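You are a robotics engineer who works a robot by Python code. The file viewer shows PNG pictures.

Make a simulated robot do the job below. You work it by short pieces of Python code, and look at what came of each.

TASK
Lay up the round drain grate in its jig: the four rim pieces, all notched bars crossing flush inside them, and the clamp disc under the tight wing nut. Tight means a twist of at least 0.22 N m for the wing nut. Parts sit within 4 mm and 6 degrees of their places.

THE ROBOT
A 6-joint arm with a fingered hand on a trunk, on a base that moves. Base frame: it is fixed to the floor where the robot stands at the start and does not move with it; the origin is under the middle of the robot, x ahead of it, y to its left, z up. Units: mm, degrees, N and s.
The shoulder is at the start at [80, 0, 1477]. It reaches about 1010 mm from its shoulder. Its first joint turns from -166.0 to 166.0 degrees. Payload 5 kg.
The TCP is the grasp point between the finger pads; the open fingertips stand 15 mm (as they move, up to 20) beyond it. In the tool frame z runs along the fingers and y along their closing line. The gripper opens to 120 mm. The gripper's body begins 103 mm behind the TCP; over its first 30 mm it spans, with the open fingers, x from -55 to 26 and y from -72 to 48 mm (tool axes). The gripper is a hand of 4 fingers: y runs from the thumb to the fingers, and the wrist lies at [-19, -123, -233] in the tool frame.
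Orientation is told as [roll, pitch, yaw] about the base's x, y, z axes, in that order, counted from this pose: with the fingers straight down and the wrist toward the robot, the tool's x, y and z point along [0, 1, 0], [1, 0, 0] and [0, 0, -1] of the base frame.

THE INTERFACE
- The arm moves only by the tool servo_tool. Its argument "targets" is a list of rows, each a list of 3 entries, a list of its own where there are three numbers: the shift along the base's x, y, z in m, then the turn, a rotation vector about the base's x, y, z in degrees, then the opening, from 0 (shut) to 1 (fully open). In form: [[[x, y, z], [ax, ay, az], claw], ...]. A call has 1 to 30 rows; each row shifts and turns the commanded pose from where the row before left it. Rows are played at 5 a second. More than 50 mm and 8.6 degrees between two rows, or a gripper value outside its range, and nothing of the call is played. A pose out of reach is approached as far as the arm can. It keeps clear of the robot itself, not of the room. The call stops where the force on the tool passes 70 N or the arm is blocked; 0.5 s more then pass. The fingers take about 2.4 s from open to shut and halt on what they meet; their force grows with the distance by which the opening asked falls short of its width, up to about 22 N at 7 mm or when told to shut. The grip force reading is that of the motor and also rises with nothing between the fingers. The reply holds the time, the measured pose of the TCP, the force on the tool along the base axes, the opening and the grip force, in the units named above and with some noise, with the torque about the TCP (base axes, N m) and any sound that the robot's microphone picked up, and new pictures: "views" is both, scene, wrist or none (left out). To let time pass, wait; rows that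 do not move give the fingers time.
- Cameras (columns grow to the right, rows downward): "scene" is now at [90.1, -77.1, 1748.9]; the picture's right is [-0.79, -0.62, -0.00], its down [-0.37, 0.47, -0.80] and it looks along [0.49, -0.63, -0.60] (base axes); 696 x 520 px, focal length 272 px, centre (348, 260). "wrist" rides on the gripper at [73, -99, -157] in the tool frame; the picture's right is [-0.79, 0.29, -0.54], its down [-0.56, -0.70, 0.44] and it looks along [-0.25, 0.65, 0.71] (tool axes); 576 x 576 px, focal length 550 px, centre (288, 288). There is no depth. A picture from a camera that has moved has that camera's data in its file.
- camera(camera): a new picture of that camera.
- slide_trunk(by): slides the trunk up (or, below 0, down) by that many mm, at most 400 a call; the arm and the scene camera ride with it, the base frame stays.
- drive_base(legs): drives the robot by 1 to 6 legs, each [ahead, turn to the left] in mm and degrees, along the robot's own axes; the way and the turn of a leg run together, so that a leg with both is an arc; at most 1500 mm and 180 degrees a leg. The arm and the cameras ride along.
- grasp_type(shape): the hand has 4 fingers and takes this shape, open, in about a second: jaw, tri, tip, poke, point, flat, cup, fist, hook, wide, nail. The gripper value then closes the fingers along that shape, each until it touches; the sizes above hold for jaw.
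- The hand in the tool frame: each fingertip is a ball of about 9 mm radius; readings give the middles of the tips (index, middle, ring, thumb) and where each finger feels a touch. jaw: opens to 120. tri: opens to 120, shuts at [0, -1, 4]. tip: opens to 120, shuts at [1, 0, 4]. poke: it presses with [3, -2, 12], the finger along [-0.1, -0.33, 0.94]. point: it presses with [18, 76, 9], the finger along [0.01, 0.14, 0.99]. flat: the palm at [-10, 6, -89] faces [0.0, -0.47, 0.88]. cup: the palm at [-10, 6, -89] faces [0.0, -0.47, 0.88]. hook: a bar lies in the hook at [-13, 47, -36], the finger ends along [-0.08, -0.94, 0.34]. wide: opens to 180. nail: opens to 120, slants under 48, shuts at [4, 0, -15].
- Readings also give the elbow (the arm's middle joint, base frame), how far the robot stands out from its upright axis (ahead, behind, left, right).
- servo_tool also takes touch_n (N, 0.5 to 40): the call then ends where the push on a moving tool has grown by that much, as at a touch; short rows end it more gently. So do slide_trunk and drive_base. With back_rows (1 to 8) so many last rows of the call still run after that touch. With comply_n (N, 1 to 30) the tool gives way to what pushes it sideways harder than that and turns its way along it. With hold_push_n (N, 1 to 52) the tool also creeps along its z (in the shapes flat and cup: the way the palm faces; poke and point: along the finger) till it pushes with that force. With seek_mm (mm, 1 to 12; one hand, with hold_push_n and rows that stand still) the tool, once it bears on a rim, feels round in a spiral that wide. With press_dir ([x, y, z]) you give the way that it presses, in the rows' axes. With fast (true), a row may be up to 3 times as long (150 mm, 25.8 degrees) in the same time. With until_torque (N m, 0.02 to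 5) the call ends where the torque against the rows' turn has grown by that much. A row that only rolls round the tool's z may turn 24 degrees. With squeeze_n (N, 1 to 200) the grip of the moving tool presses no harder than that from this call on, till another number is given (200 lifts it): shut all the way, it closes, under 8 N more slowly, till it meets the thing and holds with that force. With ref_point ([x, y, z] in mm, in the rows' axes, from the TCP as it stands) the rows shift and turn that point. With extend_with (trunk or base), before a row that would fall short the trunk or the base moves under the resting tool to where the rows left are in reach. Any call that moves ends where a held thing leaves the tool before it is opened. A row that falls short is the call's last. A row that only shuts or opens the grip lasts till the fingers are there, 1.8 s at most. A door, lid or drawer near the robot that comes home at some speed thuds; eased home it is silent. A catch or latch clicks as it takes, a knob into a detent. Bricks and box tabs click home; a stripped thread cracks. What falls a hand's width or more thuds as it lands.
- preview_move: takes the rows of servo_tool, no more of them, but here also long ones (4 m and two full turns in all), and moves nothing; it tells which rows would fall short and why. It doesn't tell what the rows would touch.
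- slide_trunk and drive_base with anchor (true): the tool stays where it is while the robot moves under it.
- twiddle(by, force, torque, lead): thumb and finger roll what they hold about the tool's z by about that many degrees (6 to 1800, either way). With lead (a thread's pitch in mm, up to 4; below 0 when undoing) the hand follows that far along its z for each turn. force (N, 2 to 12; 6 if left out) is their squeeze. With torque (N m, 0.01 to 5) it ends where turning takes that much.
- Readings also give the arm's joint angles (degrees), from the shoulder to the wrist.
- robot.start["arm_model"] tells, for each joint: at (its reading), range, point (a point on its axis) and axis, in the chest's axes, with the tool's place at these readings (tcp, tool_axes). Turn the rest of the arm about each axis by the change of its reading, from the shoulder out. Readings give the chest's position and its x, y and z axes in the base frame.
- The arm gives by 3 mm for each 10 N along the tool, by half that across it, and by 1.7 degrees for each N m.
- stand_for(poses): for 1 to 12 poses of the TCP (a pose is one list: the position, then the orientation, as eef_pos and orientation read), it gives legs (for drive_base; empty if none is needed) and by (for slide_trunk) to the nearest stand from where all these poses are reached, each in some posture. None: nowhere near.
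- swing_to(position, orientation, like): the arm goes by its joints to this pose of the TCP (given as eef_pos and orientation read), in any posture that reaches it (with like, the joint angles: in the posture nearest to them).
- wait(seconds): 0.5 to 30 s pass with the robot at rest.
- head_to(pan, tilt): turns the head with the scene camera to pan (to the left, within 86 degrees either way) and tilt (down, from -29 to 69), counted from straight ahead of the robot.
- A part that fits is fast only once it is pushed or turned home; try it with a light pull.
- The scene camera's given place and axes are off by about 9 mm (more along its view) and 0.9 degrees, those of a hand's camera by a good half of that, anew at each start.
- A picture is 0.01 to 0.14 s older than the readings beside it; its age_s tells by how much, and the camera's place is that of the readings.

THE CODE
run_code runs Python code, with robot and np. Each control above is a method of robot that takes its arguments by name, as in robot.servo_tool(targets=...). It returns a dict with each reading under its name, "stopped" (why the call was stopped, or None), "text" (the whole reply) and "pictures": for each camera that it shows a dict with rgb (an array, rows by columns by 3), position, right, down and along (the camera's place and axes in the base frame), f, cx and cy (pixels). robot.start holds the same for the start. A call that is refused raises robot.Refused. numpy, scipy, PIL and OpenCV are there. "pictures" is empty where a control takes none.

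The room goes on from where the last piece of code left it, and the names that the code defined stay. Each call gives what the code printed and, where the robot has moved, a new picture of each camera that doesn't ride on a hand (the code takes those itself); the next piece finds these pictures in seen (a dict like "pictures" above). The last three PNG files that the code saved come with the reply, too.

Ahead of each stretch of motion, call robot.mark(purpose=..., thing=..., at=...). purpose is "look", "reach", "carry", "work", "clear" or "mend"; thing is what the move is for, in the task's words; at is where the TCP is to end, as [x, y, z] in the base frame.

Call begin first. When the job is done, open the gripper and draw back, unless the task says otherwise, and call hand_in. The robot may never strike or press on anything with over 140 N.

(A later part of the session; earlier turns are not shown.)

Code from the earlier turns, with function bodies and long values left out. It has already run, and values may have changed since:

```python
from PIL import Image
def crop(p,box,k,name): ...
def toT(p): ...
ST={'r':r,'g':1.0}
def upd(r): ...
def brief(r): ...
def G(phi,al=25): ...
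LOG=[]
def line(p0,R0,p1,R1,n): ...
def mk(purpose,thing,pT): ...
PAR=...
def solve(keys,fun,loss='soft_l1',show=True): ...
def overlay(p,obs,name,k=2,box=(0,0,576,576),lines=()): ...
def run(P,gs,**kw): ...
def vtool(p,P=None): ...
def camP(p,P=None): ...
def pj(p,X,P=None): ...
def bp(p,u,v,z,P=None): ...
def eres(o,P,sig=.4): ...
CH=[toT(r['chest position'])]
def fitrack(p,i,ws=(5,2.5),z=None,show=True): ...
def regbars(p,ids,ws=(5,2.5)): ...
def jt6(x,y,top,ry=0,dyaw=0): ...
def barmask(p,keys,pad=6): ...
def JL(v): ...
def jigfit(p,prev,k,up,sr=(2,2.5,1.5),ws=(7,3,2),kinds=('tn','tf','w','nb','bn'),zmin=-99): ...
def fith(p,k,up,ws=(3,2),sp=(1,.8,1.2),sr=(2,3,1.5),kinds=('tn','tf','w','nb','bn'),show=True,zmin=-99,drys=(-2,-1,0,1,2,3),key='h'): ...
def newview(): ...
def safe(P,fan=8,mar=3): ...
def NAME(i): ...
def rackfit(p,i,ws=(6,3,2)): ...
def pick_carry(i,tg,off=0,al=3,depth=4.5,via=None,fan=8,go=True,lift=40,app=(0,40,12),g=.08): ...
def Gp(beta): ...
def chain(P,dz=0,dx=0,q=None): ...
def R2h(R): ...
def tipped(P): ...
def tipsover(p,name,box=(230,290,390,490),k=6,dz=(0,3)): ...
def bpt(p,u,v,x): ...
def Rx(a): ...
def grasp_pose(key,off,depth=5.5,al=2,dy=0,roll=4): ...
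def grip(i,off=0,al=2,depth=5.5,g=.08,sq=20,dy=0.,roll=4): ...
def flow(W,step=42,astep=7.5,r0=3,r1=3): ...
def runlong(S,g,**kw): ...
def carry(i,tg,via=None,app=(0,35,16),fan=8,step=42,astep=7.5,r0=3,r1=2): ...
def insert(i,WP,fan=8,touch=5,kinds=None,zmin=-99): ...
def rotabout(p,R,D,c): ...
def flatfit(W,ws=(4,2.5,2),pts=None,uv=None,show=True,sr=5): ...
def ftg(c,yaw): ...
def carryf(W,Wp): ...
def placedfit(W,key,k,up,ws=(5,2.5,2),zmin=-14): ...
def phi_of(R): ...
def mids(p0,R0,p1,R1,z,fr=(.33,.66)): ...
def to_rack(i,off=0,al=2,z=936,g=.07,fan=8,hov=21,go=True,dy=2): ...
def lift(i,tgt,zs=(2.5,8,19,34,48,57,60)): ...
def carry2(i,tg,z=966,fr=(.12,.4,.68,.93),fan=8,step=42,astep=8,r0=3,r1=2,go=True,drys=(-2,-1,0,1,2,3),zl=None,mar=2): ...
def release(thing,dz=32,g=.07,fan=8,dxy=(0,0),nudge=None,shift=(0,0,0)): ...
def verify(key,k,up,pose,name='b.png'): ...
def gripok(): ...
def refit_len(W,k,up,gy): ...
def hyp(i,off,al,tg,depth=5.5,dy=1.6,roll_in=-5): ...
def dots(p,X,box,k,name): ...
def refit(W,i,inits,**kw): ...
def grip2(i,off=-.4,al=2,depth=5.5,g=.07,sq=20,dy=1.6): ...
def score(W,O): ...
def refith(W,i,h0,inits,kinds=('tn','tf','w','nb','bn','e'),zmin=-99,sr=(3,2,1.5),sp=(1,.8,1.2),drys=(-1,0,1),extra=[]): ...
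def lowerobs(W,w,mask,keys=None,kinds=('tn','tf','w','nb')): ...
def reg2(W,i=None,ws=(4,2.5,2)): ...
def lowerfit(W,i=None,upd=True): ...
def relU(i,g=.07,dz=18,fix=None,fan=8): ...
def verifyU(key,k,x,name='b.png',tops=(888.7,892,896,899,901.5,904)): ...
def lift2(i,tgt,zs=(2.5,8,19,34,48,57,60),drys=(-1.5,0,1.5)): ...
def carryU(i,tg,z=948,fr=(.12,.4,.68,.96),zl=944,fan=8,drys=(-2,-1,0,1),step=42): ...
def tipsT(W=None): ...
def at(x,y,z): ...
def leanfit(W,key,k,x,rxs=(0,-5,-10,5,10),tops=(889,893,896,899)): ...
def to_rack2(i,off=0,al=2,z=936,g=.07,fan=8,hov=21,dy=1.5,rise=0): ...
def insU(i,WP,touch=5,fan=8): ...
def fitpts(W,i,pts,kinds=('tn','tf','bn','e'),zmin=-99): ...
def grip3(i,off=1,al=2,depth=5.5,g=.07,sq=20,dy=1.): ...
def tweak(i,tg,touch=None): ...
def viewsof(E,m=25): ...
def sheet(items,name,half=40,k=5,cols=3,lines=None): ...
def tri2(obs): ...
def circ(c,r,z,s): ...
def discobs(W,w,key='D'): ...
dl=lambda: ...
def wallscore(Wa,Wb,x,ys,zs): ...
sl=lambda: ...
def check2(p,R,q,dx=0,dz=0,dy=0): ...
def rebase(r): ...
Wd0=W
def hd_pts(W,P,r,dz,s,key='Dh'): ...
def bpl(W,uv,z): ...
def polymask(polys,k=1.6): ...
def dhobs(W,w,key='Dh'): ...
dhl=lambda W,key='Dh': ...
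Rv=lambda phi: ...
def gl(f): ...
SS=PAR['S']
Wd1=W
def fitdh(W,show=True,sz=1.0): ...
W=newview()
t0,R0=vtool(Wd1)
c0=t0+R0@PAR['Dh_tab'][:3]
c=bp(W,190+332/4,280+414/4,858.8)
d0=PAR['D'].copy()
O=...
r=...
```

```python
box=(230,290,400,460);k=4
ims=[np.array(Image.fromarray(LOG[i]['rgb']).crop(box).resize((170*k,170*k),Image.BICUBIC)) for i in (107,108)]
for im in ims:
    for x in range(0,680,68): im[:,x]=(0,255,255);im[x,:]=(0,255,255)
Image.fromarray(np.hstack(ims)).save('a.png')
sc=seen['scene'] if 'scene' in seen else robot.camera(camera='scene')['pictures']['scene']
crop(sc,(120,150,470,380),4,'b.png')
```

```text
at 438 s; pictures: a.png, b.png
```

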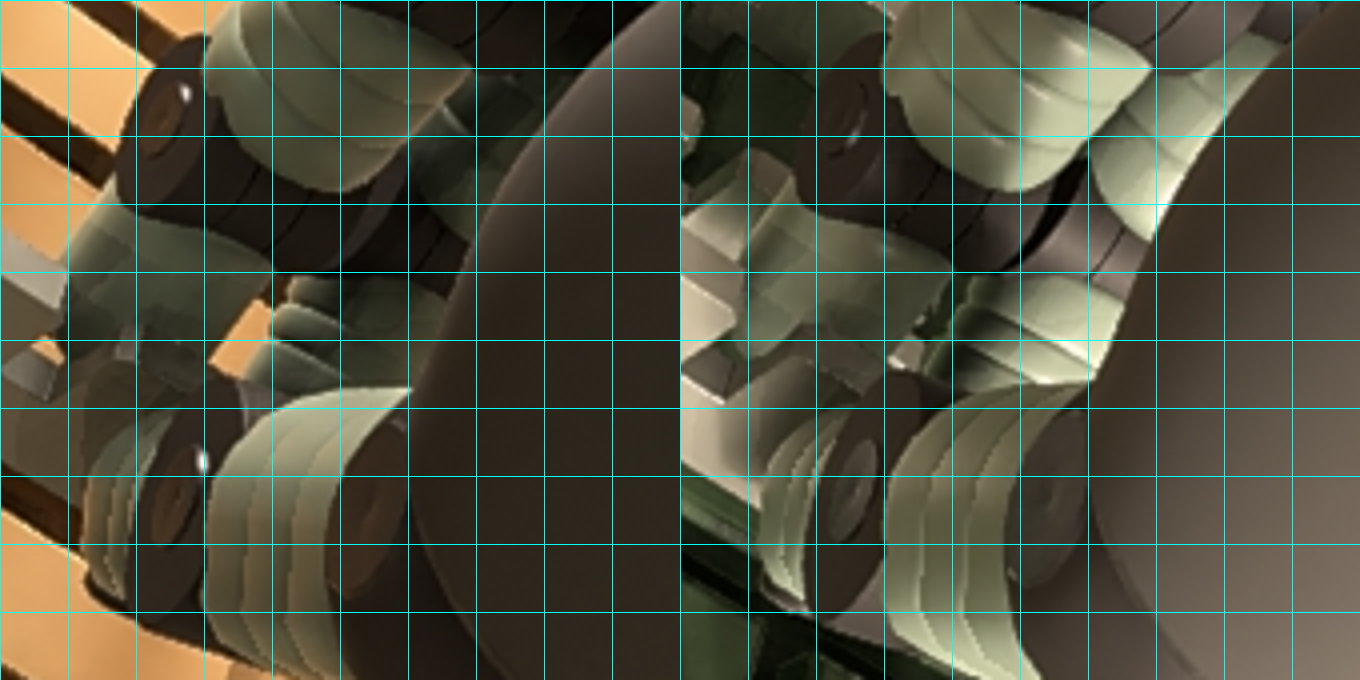

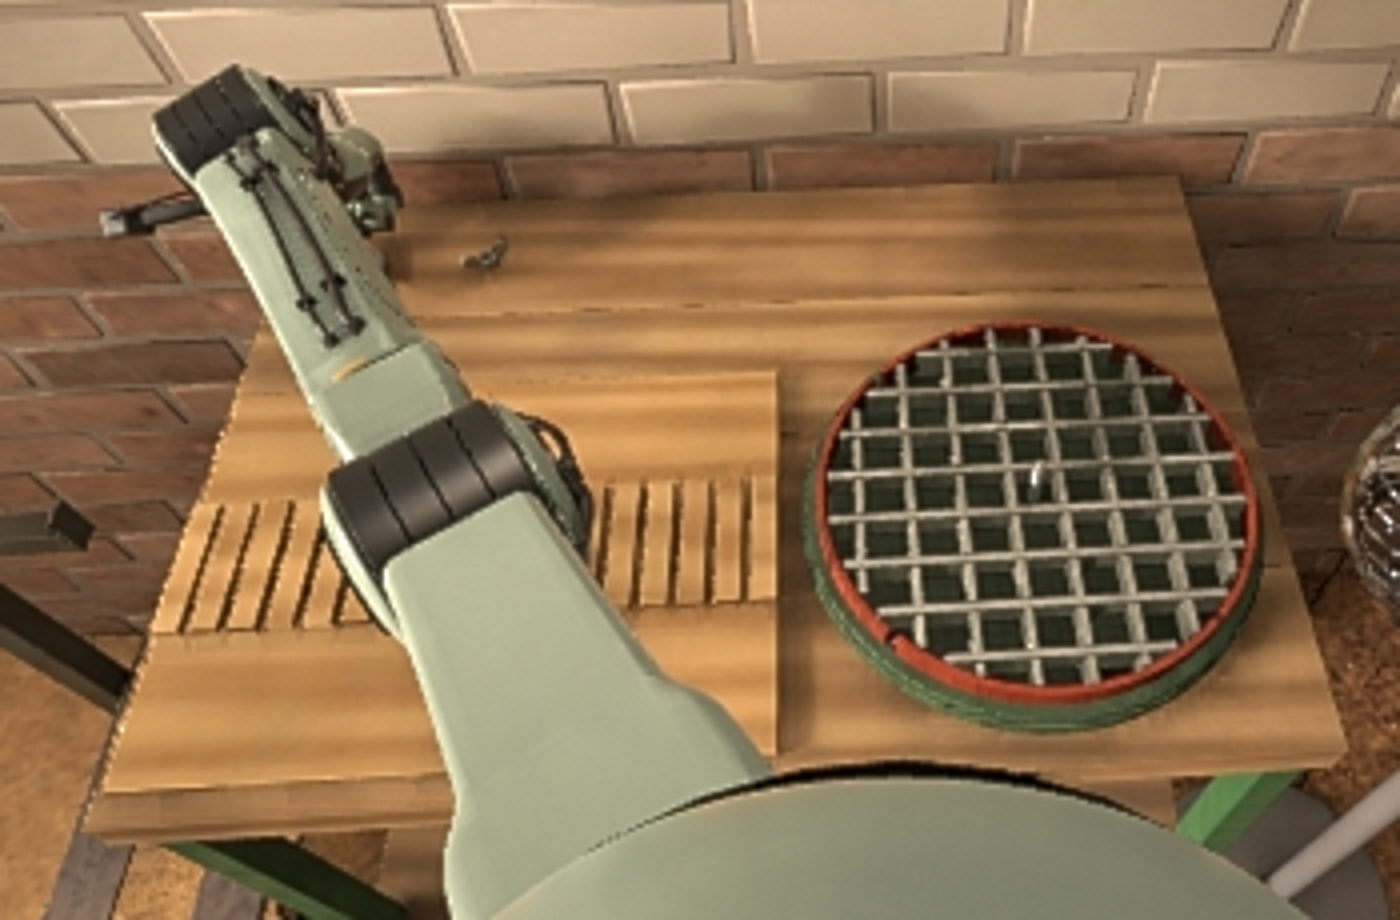

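```python
box=(90,220,290,420);k=3.5
ims=[np.array(Image.fromarray(LOG[i]['rgb']).crop(box).resize((700,700),Image.BICUBIC)) for i in (107,108)]
for im in ims:
    for x in range(0,700,70): im[:,x]=(0,255,255);im[x,:]=(0,255,255)
Image.fromarray(np.hstack(ims)).save('a.png')
print([np.round(bp(W,u/1.6,v/1.6,848.9),1) for u,v in ((0,637),(200,462),(395,290),(480,365))])
for u,v in ((775,372),(775,752),(105,790),(240,392),(470,384)):
    print(np.round(bp(sc,120+u/4,150+v/4,859.),0))
```

```text
[array([1072.5,  528.5,  848.9]), array([1129.7,  527.9,  848.9]), array([1221.3,  527.2,  848.9]), array([1223.8,  492.9,  848.9])]
[1010.  109.  859.]
[700. 108. 859.]
[706. 525. 859.]
[1019.  530.  859.]
[1015.  350.  859.]
at 438 s; pictures: a.png
```

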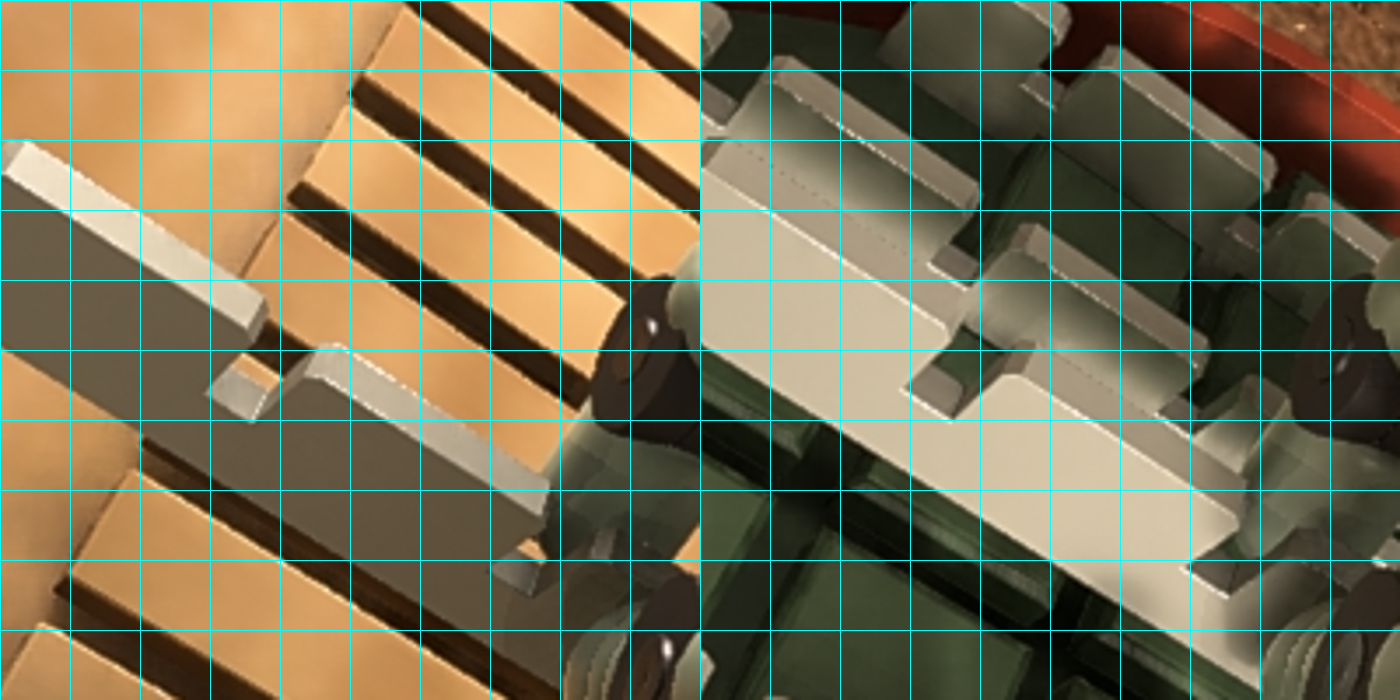

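```python
def ballring(W,cT,r,n=80):
    Rc,oc=camP(W);d=cT-oc;L=np.linalg.norm(d);d/=L;u=np.cross(d,[0,0,1]);u/=np.linalg.norm(u);v=np.cross(d,u)
    s=np.linspace(0,2*np.pi,n);rr=r*np.sqrt(1-(r/L)**2)
    return cT-d*r*r/L+rr*(np.cos(s)[:,None]*u+np.sin(s)[:,None]*v)
def showtips(W,name,box,k=5,ri=8.2,rt=9.3,extra=()):
    t,R=vtool(W);f=W['r']['fingertips']
    L=[ballring(W,t+R@np.array(f[0]),ri),ballring(W,t+R@np.array(f[3]),rt)]
    overlay(W,[],name,k=k,box=box,lines=L+list(extra))
showtips(Wd1,'a.png',(210,270,380,510),k=4,extra=dhl(Wd1,'Dh_tab'))
showtips(Wd0,'b.png',(200,270,370,510),k=4)
print(Wd1['r']['fingertips'],PAR['cal'])
```

```text
[[2.2, 33.6, -11.5], [-11.3, -3.2, -68.3], [-32.7, -6.7, -78.7], [0.5, -35.8, -12.9]] [ -0.4    0.78 -14.52  -0.17   0.31   0.61]
at 438 s; pictures: a.png, b.png
```

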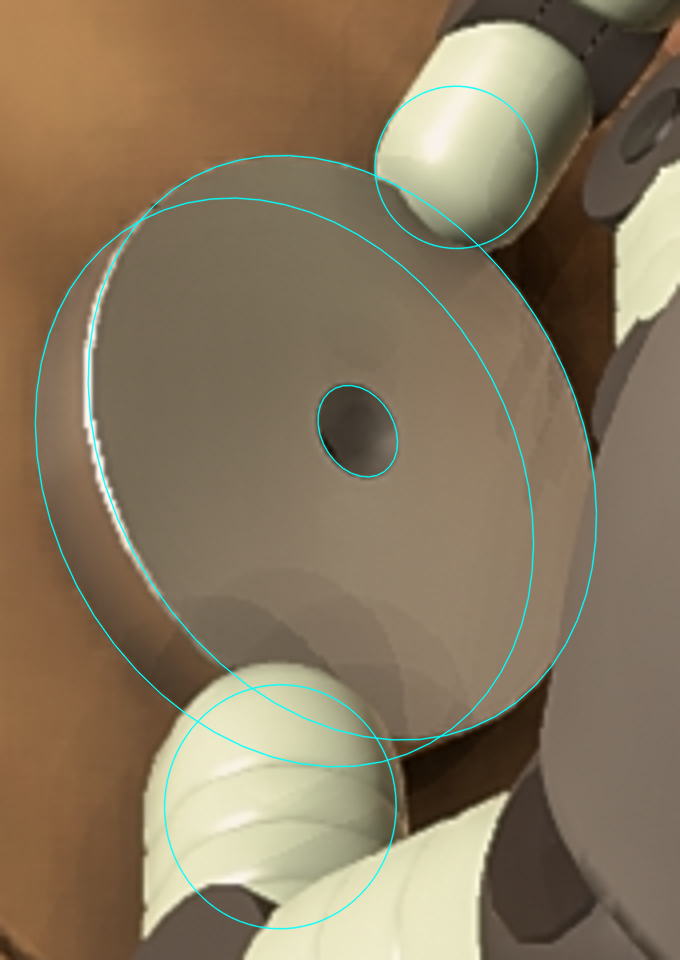

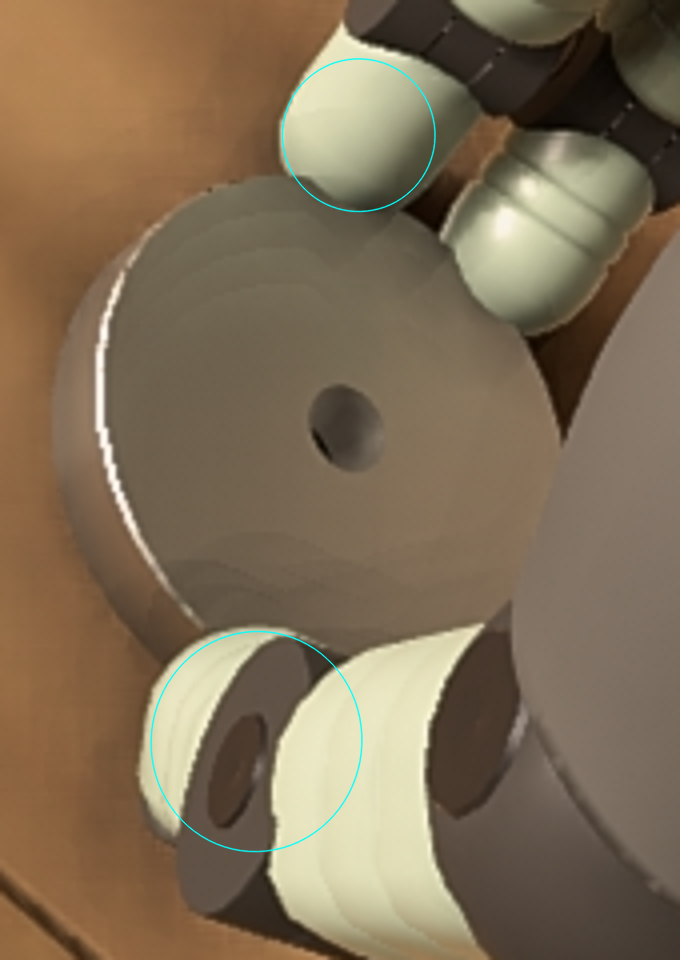

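```python
t,R=vtool(W);D=PAR['D']
R2=G(12,-2.0);print(np.round(R2,3),np.round(R2@np.array([0,35,0]),2))
if (R2@np.array([0,35,0]))[2]>0: R2=G(12,2.0)
print('index side dz',(R2@np.array([0,35,0]))[2])
p1=np.array([D[0],D[1],858.9])-R2@np.array([1.0,.25,-7]);p1[2]=862;print(t,p1)
mk('mend','clamp disc',[p1[0],p1[1],850])
P=[(t,R)]+line(t,R,p1,R2,4)+[(p1,R2)]*3
r=run(P,[.085,.17,.255,.34,.42,.47,.47])
W=newview();print(tipsT(),ST['r']['fingertips'],ST['r'].get('touch'))
showtips(W,'a.png',(170,250,400,540),k=3,ri=8.5,rt=10.4,extra=dl())
```

```text
[[-0.21  0.98 -0.01]
 [ 0.98  0.21  0.03]
 [ 0.04  0.   -1.  ]] [34.24  7.28  0.  ]
index side dz 0.0
[1138.35  456.31  859.16] [1136.09  462.93  862.  ]
t 440.2 T [1135.8  462.5  861.5] oriT [ 2.   0.  12.1] F_T [-0.7  0.2  0. ] M [ 0.   -0.01 -0.02] gap 56.1 ff 0.0 q [-36.1, 54.6, 0.0, 42.1, -11.9, -61.3, 23.1] stop None
   pose [1136.01  462.54  862.03] err [-0.08 -0.39  0.03] [ 0.01 -0.1   0.05] tips [1.0, 36.9, -8.2] [-0.5, -37.6, -10.4] ['mean force: [-0.12, -0.18, -0.04]']
[[1171.93  470.94  870.33]
 [1133.37  449.04  918.12]
 [1134.1   426.4   926.15]
 [1099.4   453.84  872.34]] [[1.0, 36.9, -8.2], [-10.7, -5.3, -56.5], [-32.7, -9.3, -65.3], [-0.5, -37.6, -10.4]] None
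at 440 s; pictures: scene, a.png
```

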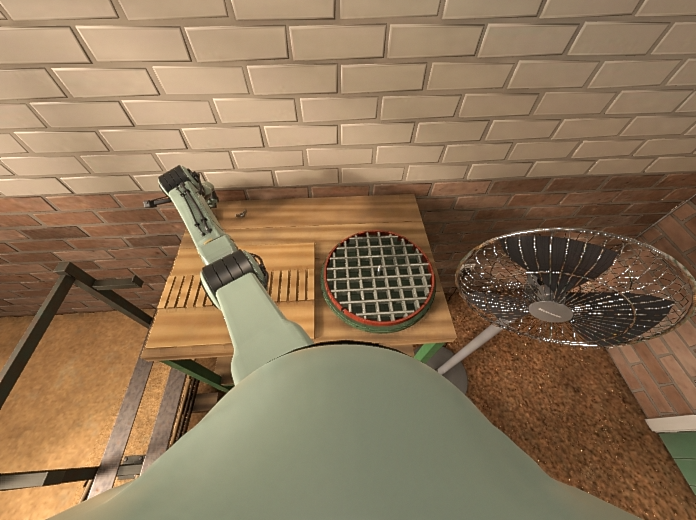

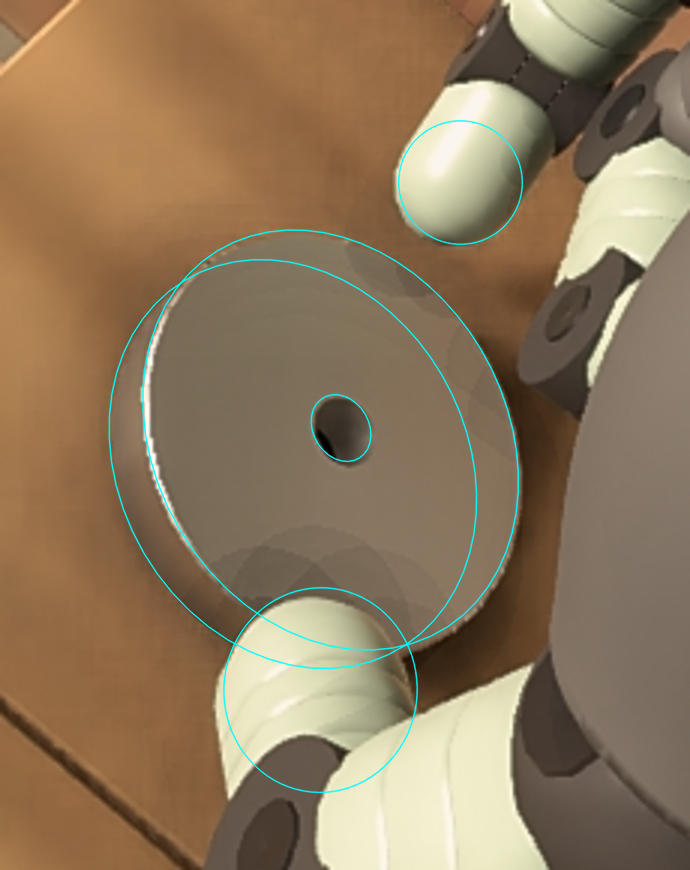

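```python
HM=~polymask([[(470,540),(470,470),(560,290),(800,180),(921,230),(921,921),(360,921),(378,750),(405,712),(450,708),(500,745),(552,745),(552,560)]])
d0=PAR['D'].copy()
for w in (3,2):
    O=discobs(W,w);solve(['D'],lambda P:[eres(o,P) for o in O]+[(P['D']-d0)/[5,5,.3,.1,.2,.1]],show=w<3)
t,R=ST['pose'];D=PAR['D']
R2=Rv(12)@Rx(1.3);print('index side dz',(R2@np.array([0,35,0]))[2])
p1=np.array([D[0],D[1],858.9])-R2@np.array([1.2,.3,-8]);p1[2]=853.5;print(t,p1)
assert (R2@np.array([0,35,0]))[2]<0
P=[(t,R),(np.r_[p1[:2],860.5],R2),(np.r_[p1[:2],857],R2),(p1,R2)]+[(p1,R2)]*5
r=run(P,[.47]*8,hold_push_n=7)
W=newview();print(tipsT(),ST['r']['fingertips'],ST['r'].get('touch'))
showtips(W,'a.png',(170,250,400,540),k=3,ri=8.5,rt=10.4,extra=dl())
```

```text
D [1135.97  463.07  858.89   27.87    9.97    4.46] +- [0.21 0.1  0.28 0.07 0.17 0.06]
cost 5.271894578771158 71
index side dz -0.7940566750473476
[1136.01  462.54  862.03] [1135.75  461.8   853.5 ]
t 442.0 T [1135.   462.2  852.7] oriT [-0.   0.7 12. ] F_T [-1.2 -0.1  8.1] M [ 0.13 -0.24  0.01] gap 55.9 ff 0.2 q [-36.6, 56.7, 0.0, 36.3, -13.8, -59.4, 24.0] stop None
   pose [1135.76  462.95  852.39] err [ 0.02  1.15 -1.11] [ 0.18 -0.54  0.06] tips [0.8, 36.4, -7.6] [1.4, -38.7, -10.4] ['mean force: [-0.68, 0.01, 7.77]', 'touch: [[5.2, 33.9, 2.2], -, -, -]']
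[[1171.28  471.35  859.52]
 [1133.53  451.47  908.94]
 [1134.33  429.13  917.76]
 [1097.76  456.25  863.28]] [[0.8, 36.4, -7.6], [-10.7, -5.3, -56.5], [-32.7, -9.3, -65.3], [1.4, -38.7, -10.4]] [[5.2, 33.9, 2.2], None, None, None]
at 442 s; pictures: scene, a.png
```

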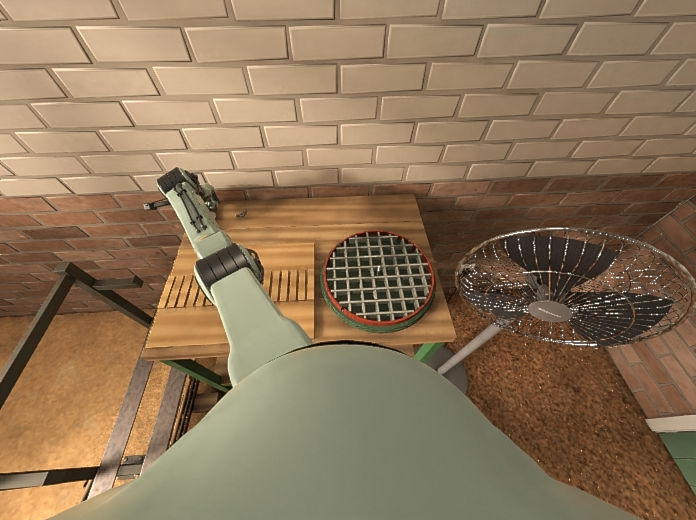

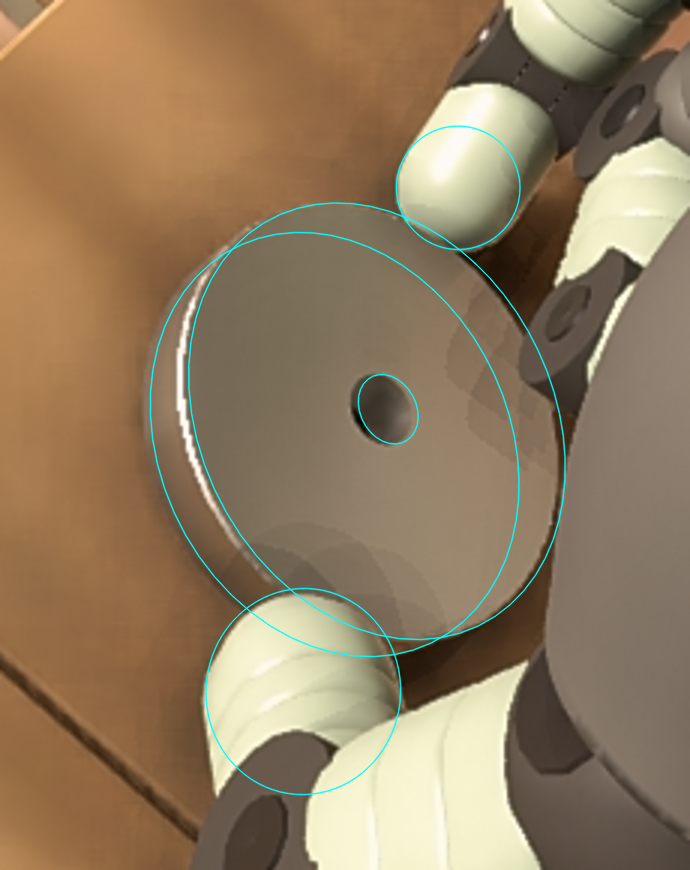

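```python
HMd=~polymask([[(478,535),(478,470),(560,290),(800,180),(921,230),(921,921),(360,921),(372,750),(400,712),(450,708),(495,745),(560,745),(560,620),(545,600),(545,545)]])
PAR['Dh']=np.array([1.2,0,-7.3,0,0]);O=fitdh(W,sz=.7)
t,R=ST['pose'];dx=PAR['Dh'][0]-1.5;print('dx',dx)
R3=R@Rx(-1.5);p1=t+R@np.array([np.clip(dx,-1.5,1.5),0,0])
P=[(t,R),(p1,R3),(p1-[0,0,1.5],R3),(p1-[0,0,3],R3)]+[(p1-[0,0,3],R3)]*6
r=run(P,[.47]+[.44]*8,hold_push_n=10,squeeze_n=16)
W=newview();print(tipsT(),ST['r']['fingertips'],ST['r'].get('touch'))
O=fitdh(W,sz=3) if False else None
showtips(W,'a.png',(170,250,400,540),k=3,ri=8.5,rt=10.4,extra=dl())
```

```text
Dh [ 1.19 -0.79 -6.92 -0.52  0.24] +- [0.16 0.25 0.37 0.47 0.66]
cost 2.879703108416475 73
dx -0.30688315355086715
t 444.3 T [1137.1  461.6  851.5] oriT [ 0.1 -0.3 12.1] F_T [-0.5 -0.   9.8] M [ 0.04 -0.1   0.01] gap 53.7 ff 3.4 q [-36.7, 55.6, 0.0, 37.8, -14.3, -58.7, 24.2] stop None
   pose [1137.26  462.24  850.78] err [ 1.43 -0.41  1.39] [-0.04  0.42  0.05] tips [1.1, 35.3, -10.2] [0.8, -36.5, -11.7] ['mean force: [-0.12, 0.12, 9.52]', 'touch: [[4.4, 30.3, -3.3], -, -, [-1.2, -30.0, -4.2]]']
[[1171.49  470.69  861.19]
 [1135.44  450.66  917.73]
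 [1138.44  428.38  925.38]
 [1101.34  455.33  862.26]] [[1.1, 35.3, -10.2], [-10.8, -3.8, -67.0], [-33.2, -5.5, -74.7], [0.8, -36.5, -11.7]] [[4.4, 30.3, -3.3], None, None, [-1.2, -30.0, -4.2]]
at 444 s; pictures: scene, a.png
```

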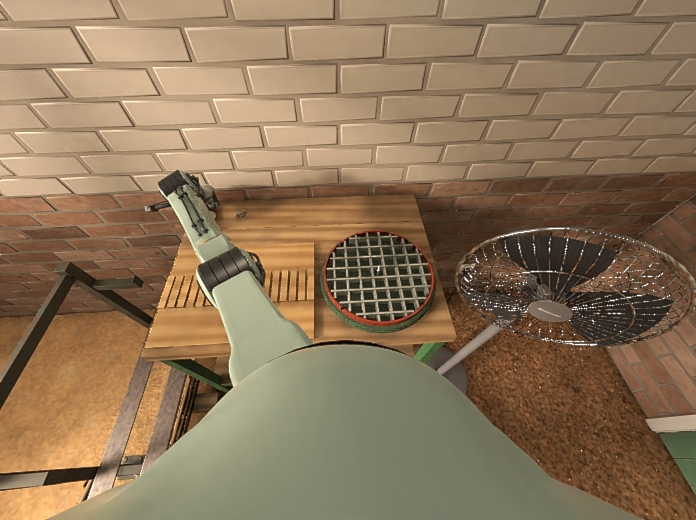

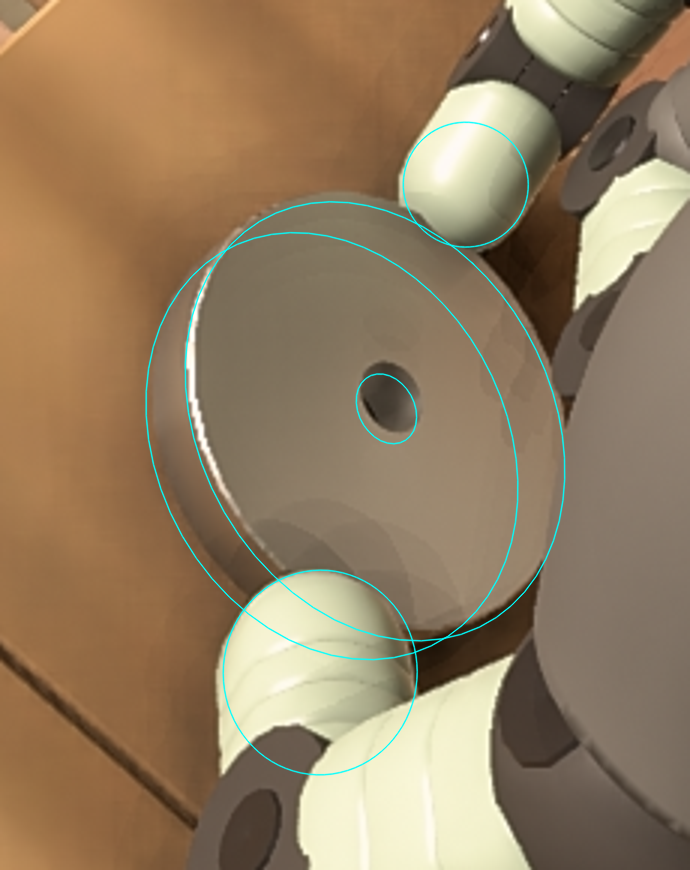

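```python
HMd=~polymask([[(478,535),(478,470),(560,290),(800,180),(921,230),(921,921),(360,921),(380,740),(408,700),(455,697),(500,738),(555,738),(558,620),(560,545)]])
Wd2=W
for z0 in (-8.5,-10.5):
    PAR['Dh']=np.array([1.2,0,z0,0,0]);O=fitdh(W,sz=3)
overlay(W,O,'a.png',k=5,box=(205,270,380,480),lines=dhl(W))
print(ST['r']['text'])
```

```text
Dh [ 1.37  0.18 -8.95  0.53 -0.26] +- [0.19 0.3  0.47 0.51 0.63]
cost 3.5665602586115916 69
Dh [ 1.37  0.18 -8.96  0.55 -0.31] +- [0.19 0.3  0.47 0.52 0.63]
cost 3.435402638757089 68
clock: 444.3
eef_pos: [1029.2, -668.5, 851.5]
orientation: [0.1, -0.3, -43.0]
contact_force: [-0.3, 0.4, 9.8]
mean force: [-0.12, 0.12, 9.52]
moment: [-0.06, -0.09, 0.01]
finger_gap: 53.7
finger_force: 3.4
shape: nail
fingertips: [[1.1, 35.3, -10.2], [-10.8, -3.8, -67.0], [-33.2, -5.5, -74.7], [0.8, -36.5, -11.7]]
touch: [[4.4, 30.3, -3.3], -, -, [-1.2, -30.0, -4.2]]
joint angles: [-36.7, 55.6, 0.0, 37.8, -14.3, -58.7, 24.2]
elbow: [611.6, -465.1, 1097.3]
joints allow a turn about the tool's z of: [20.0, -40.0]
trunk travel left (down, up): [-577.0, 263.0]
robot x, y, heading: [236.3, -263.2, -59.0]
stands out: [829.0, 296.0, 526.0, 338.0]
chest position: [236.4, -261.7, 1297.1]
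chest axes: [[0.5127, -0.8586, 0.001], [0.8586, 0.5127, 0.0008], [-0.0013, 0.0005, 1.0]]
head pan, tilt: [0.0, 55.0]
stops so far: 1
at 444 s; pictures: a.png
```

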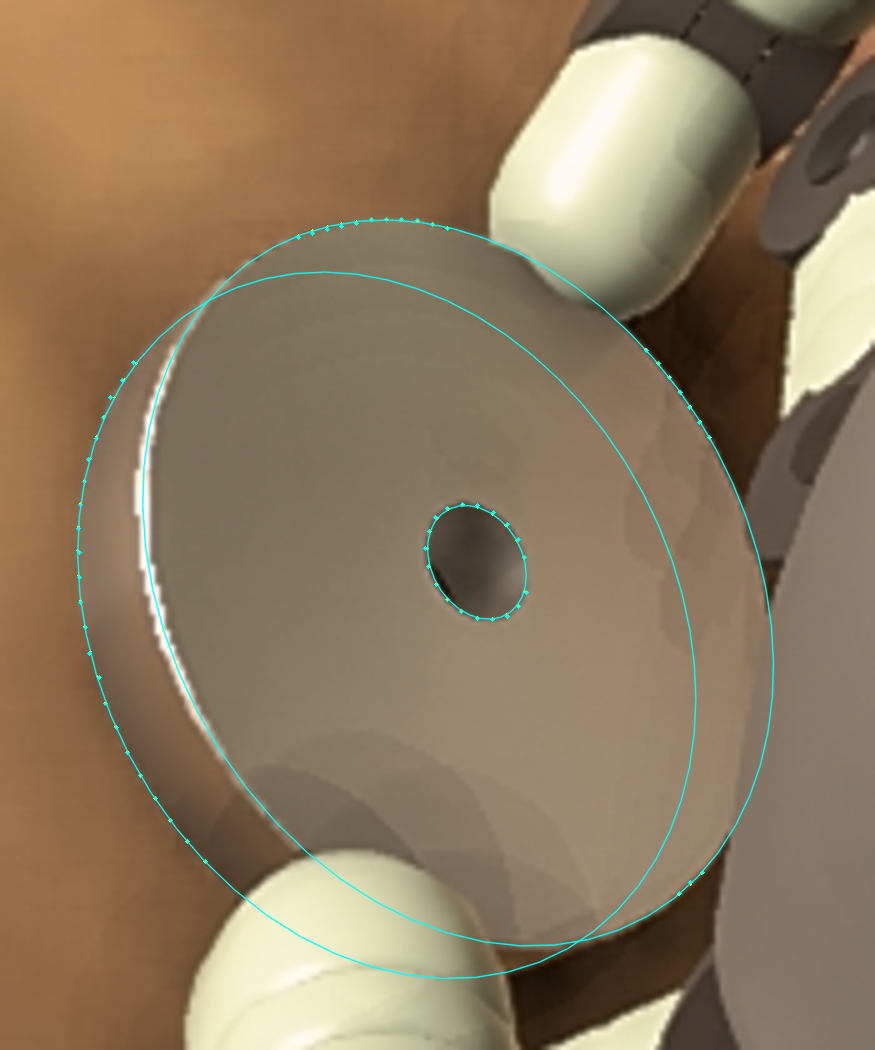

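```python
P=[ST['pose']]*9
r=run(P,[0]*8,hold_push_n=7,squeeze_n=22)
W=newview();print(tipsT(),ST['r']['fingertips'],ST['r'].get('touch'))
HMd=~polymask([[(478,535),(478,470),(560,290),(800,180),(921,230),(921,921),(360,921),(382,735),(408,690),(455,687),(503,735),(550,735),(555,620),(560,545)]])
PAR['Dh'][2]-=1;O=fitdh(W,sz=3);Wd3=W;PAR['Dh_tab']=PAR['Dh'].copy()
overlay(W,O,'a.png',k=5,box=(205,270,380,480),lines=dhl(W))
```

```text
t 446.3 T [1138.2  462.1  848.4] oriT [ 0.1 -0.6 12. ] F_T [2.  0.7 7. ] M [ 0.08 -0.19 -0.01] gap 52.9 ff 21.8 q [-36.7, 55.4, 0.0, 38.2, -14.4, -58.7, 24.3] stop None
   pose [1137.59  462.39  849.08] err [ 0.33  0.15 -1.7 ] [ 0.05 -0.2  -0.07] tips [2.4, 34.7, -11.6] [1.8, -33.8, -11.6] ['mean force: [0.69, -1.02, 6.65]', 'touch: [[3.4, 28.7, -8.3], -, -, [1.6, -26.7, -10.8]]']
[[1170.92  471.92  861.02]
 [1136.31  450.31  918.33]
 [1139.17  428.41  925.76]
 [1104.05  457.05  860.36]] [[2.4, 34.7, -11.6], [-11.4, -3.1, -69.3], [-33.4, -4.8, -76.8], [1.8, -33.8, -11.6]] [[3.4, 28.7, -8.3], None, None, [1.6, -26.7, -10.8]]
Dh [ 1.97  0.81 -9.81  0.73 -0.33] +- [0.22 0.36 0.56 0.57 0.6 ]
cost 2.390072158103575 66
at 446 s; pictures: scene, a.png
```

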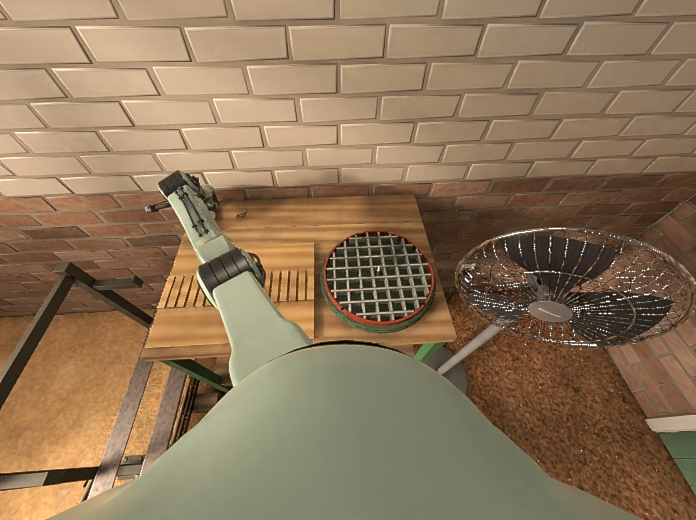

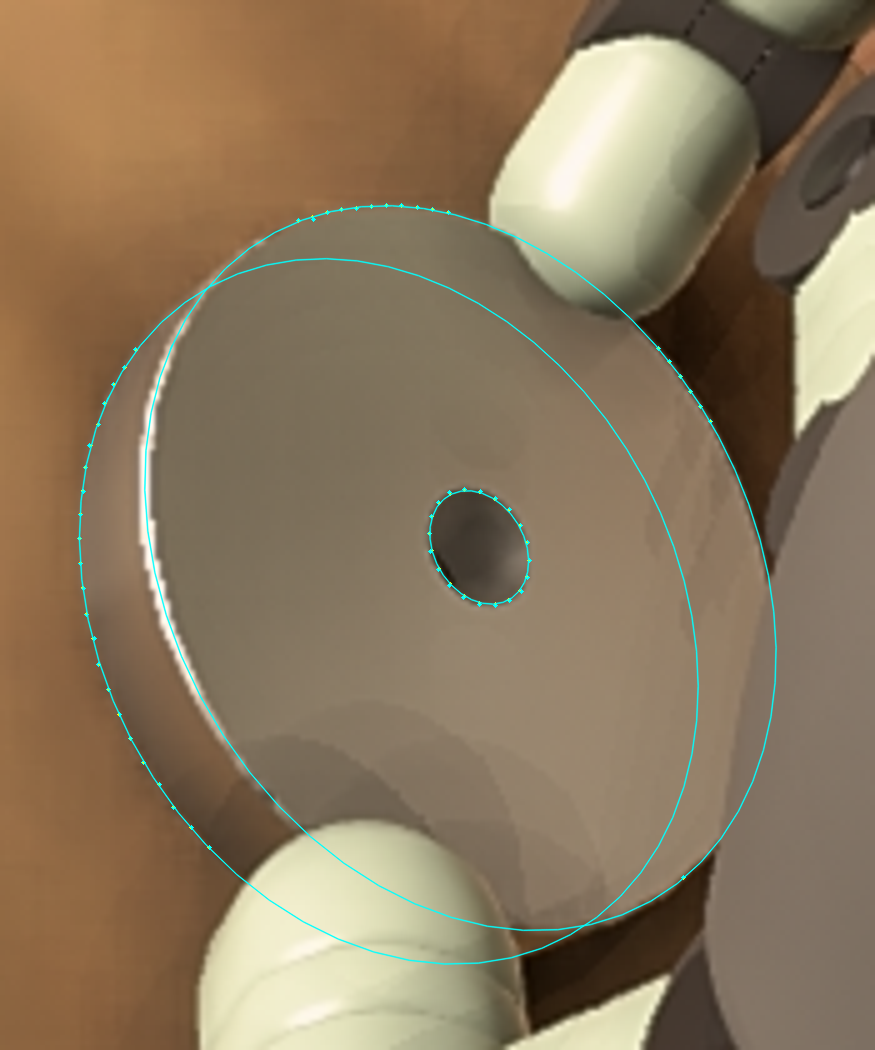

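```python
t,R=ST['pose']
mk('carry','clamp disc',[SS[0],SS[1],888])
P=[(t,R)]+[(t+[0,0,b],R) for b in (2,5,8,9)]
r=run(P,[0]*4)
print(r.get('touch'),r['fingertips'])
if r['stopped'] is None:
    W=newview();O=fitdh(W,sz=1.5);PAR['Dh_1']=PAR['Dh'].copy()
    hole=lambda W,key='Dh':pj(W,hd_pts(W,PAR,0,0,[0],key))[0]
    print('hole px table',hole(W,'Dh_tab'),'lifted',hole(W))
    r=upd(robot.wait(seconds=1.2));brief(r);print(r.get('touch'),r['fingertips'],r.get('mean force'))
    W=newview();O=fitdh(W,sz=1.5);print('after wait',hole(W))
    overlay(W,O,'a.png',k=5,box=(205,270,380,480),lines=dhl(W,'Dh_tab'))
```

```text
t 447.5 T [1135.2  461.   851.6] oriT [-0.1  0.3 12. ] F_T [ 0.2  0.6 -2.9] M [-0.03 -0.    0.03] gap 53.2 ff 22.4 q [-36.7, 55.2, 0.0, 39.3, -14.1, -60.4, 23.8] stop None
   pose [1134.75  461.01  851.61] err [-2.83 -1.38 -6.48] [-0.4   0.78  0.01] tips [1.6, 34.2, -10.8] [1.8, -33.8, -11.6] ['touch: [[2.6, 28.9, -10.6], -, -, [1.1, -27.8, -9.5]]']
[[2.6, 28.9, -10.6], None, None, [1.1, -27.8, -9.5]] [[1.6, 34.2, -10.8], [-11.4, -3.1, -69.3], [-33.4, -4.8, -76.8], [1.8, -33.8, -11.6]]
Dh [ 2.14  0.52 -9.32  0.8  -0.67] +- [0.2  0.32 0.5  0.54 0.61]
cost 4.8019069864475465 67
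hole px table [300.94 379.38] lifted [299.63 380.22]
t 448.7 T [1135.5  461.   851.8] oriT [-0.1  0.2 12. ] F_T [-0.1  0.1 -1.5] M [-0.    0.01 -0.01] gap 53.2 ff 21.9 q [-36.7, 55.3, 0.0, 39.3, -14.1, -60.4, 23.8] stop None
[[3.7, 26.8, -8.9], None, None, [1.4, -27.0, -10.2]] [[1.6, 34.2, -10.8], [-11.4, -3.1, -69.3], [-33.4, -4.8, -76.8], [1.8, -33.8, -11.6]] [-0.07, -0.06, -1.87]
Dh [ 2.13  0.52 -9.3   0.72 -0.65] +- [0.19 0.32 0.49 0.53 0.6 ]
cost 2.9938064354398417 66
after wait [299.61 380.26]
at 449 s; pictures: scene, a.png
```

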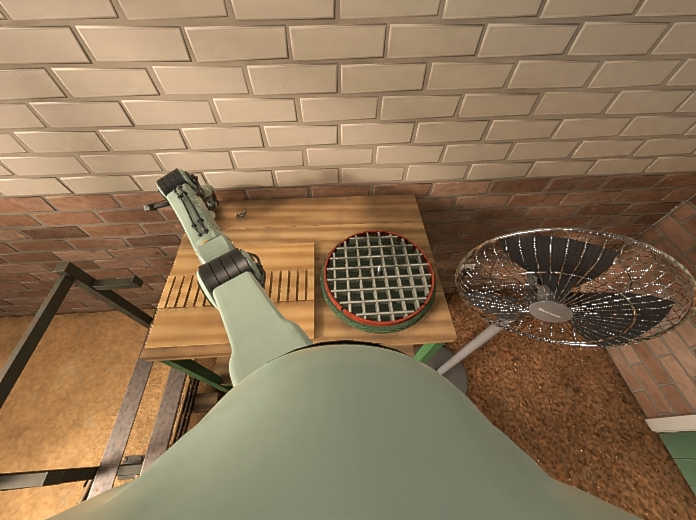

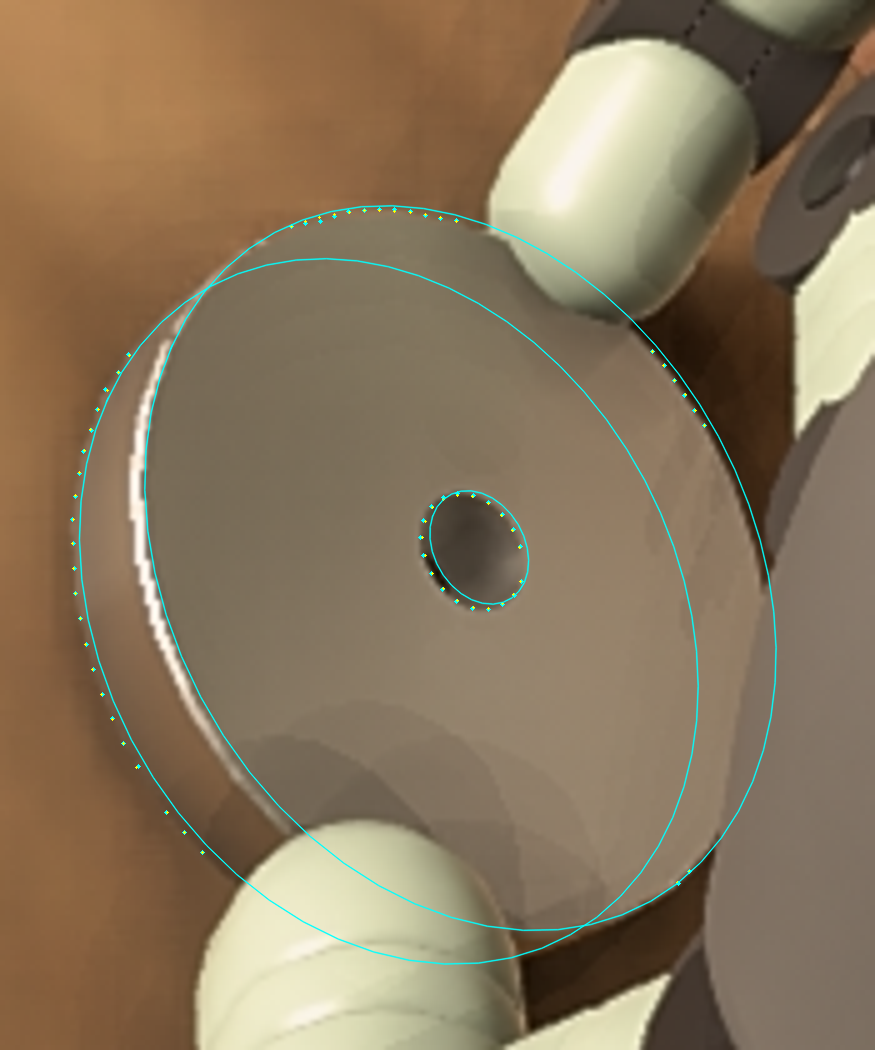

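```python
r=upd(robot.slide_trunk(by=88));brief(r);print(r.get('touch'),r['trunk travel left (down, up)'])
CH.append(toT(r['chest position'])-[0,0,(-756-r['trunk travel left (down, up)'][0])])
W=newview();ST['pose']=W['tp'];O=fitdh(W,sz=1.5);print(hole(W),ST['pose'][0])
overlay(W,O,'a.png',k=1.6,lines=dhl(W,'Dh_1'))
```

```text
t 450.4 T [1135.6  461.1  939.9] oriT [-0.1  0.3 12. ] F_T [ 0.5 -1.  -1.5] M [ 0.01  0.03 -0.03] gap 53.2 ff 21.8 q [-36.7, 55.4, 0.0, 39.0, -14.1, -60.2, 23.9] stop None
[[3.2, 27.9, -9.7], None, None, [0.7, -26.4, -10.5]] [-665.0, 175.0]
Dh [ 2.13  0.6  -9.14  1.54 -1.34] +- [0.22 0.37 0.58 0.6  0.61]
cost 7.0572944019969865 67
[299.44 380.23] [1135.15  461.52  939.79]
at 450 s; pictures: scene, a.png
```

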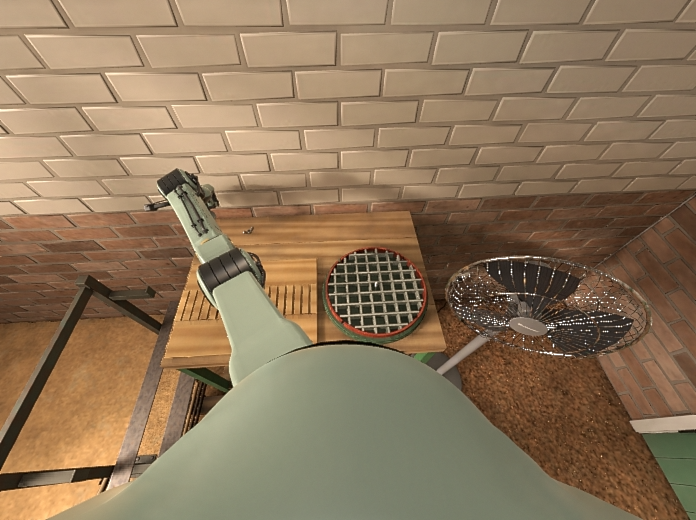

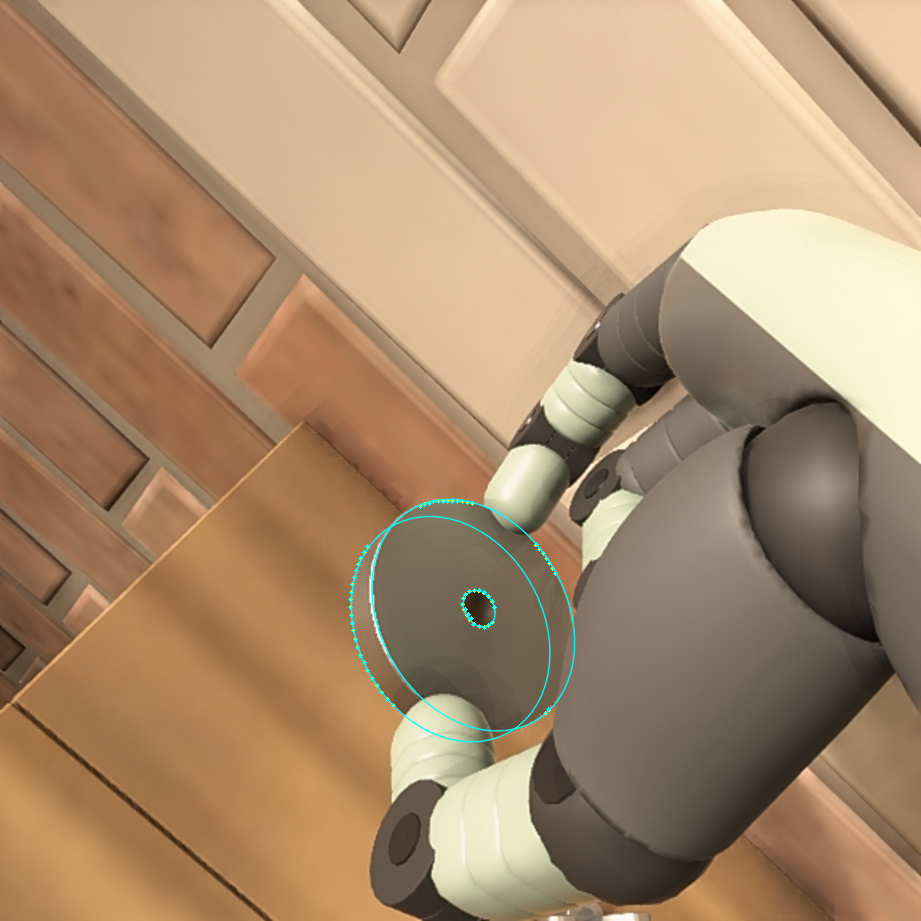

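```python
t,R=ST['pose'];R1=Rv(0);hD=np.array([2.13,.55,-9.3])
p1=np.array([SS[0]-1,SS[1],940.5])-R1@hD;print(p1)
P=flow([(t,R),(p1,R1)],step=38,r0=4,r1=4);safe(P);print(len(P))
r=run(P,[0]*(len(P)-1));print(r.get('touch'))
W=newview();O=fitdh(W,sz=1.0);print(hole(W))
overlay(W,O,'a.png',k=1.6,lines=dhl(W,'Dh_1')+sl())
```

```text
[859.73 -87.78 931.2 ]
vet: joint margin 20 fan 111 ikerr 0.0
22
t 452.1 T [1077.3  347.4  938.9] oriT [ 0.  -0.4  9.2] F_T [-0.3  0.8  0.1] M [-0.03 -0.01 -0.02] gap 22.5 ff 0.1 q [-30.9, 34.4, 0.0, 79.2, -10.9, -77.6, 16.6] stop stopped in row 7: the held thing left the tool; the commanded pose is now the measured one
   pose [1077.43  346.62  939.02] err [217.7  434.4    7.82] [-0.03 -0.49  9.22] tips [4.7, 14.0, -15.2] [2.6, -26.8, -17.2] ['stopped in row 7: the held thing left the tool; the commanded pose is now the measured one']
None
Dh [ 1.91  2.83 -8.5   7.52 -0.31] +- [0.32 0.61 0.86 0.76 1.01]
cost 31.8908555484649 30
[300.52 376.19]
at 452 s; pictures: scene, a.png
```

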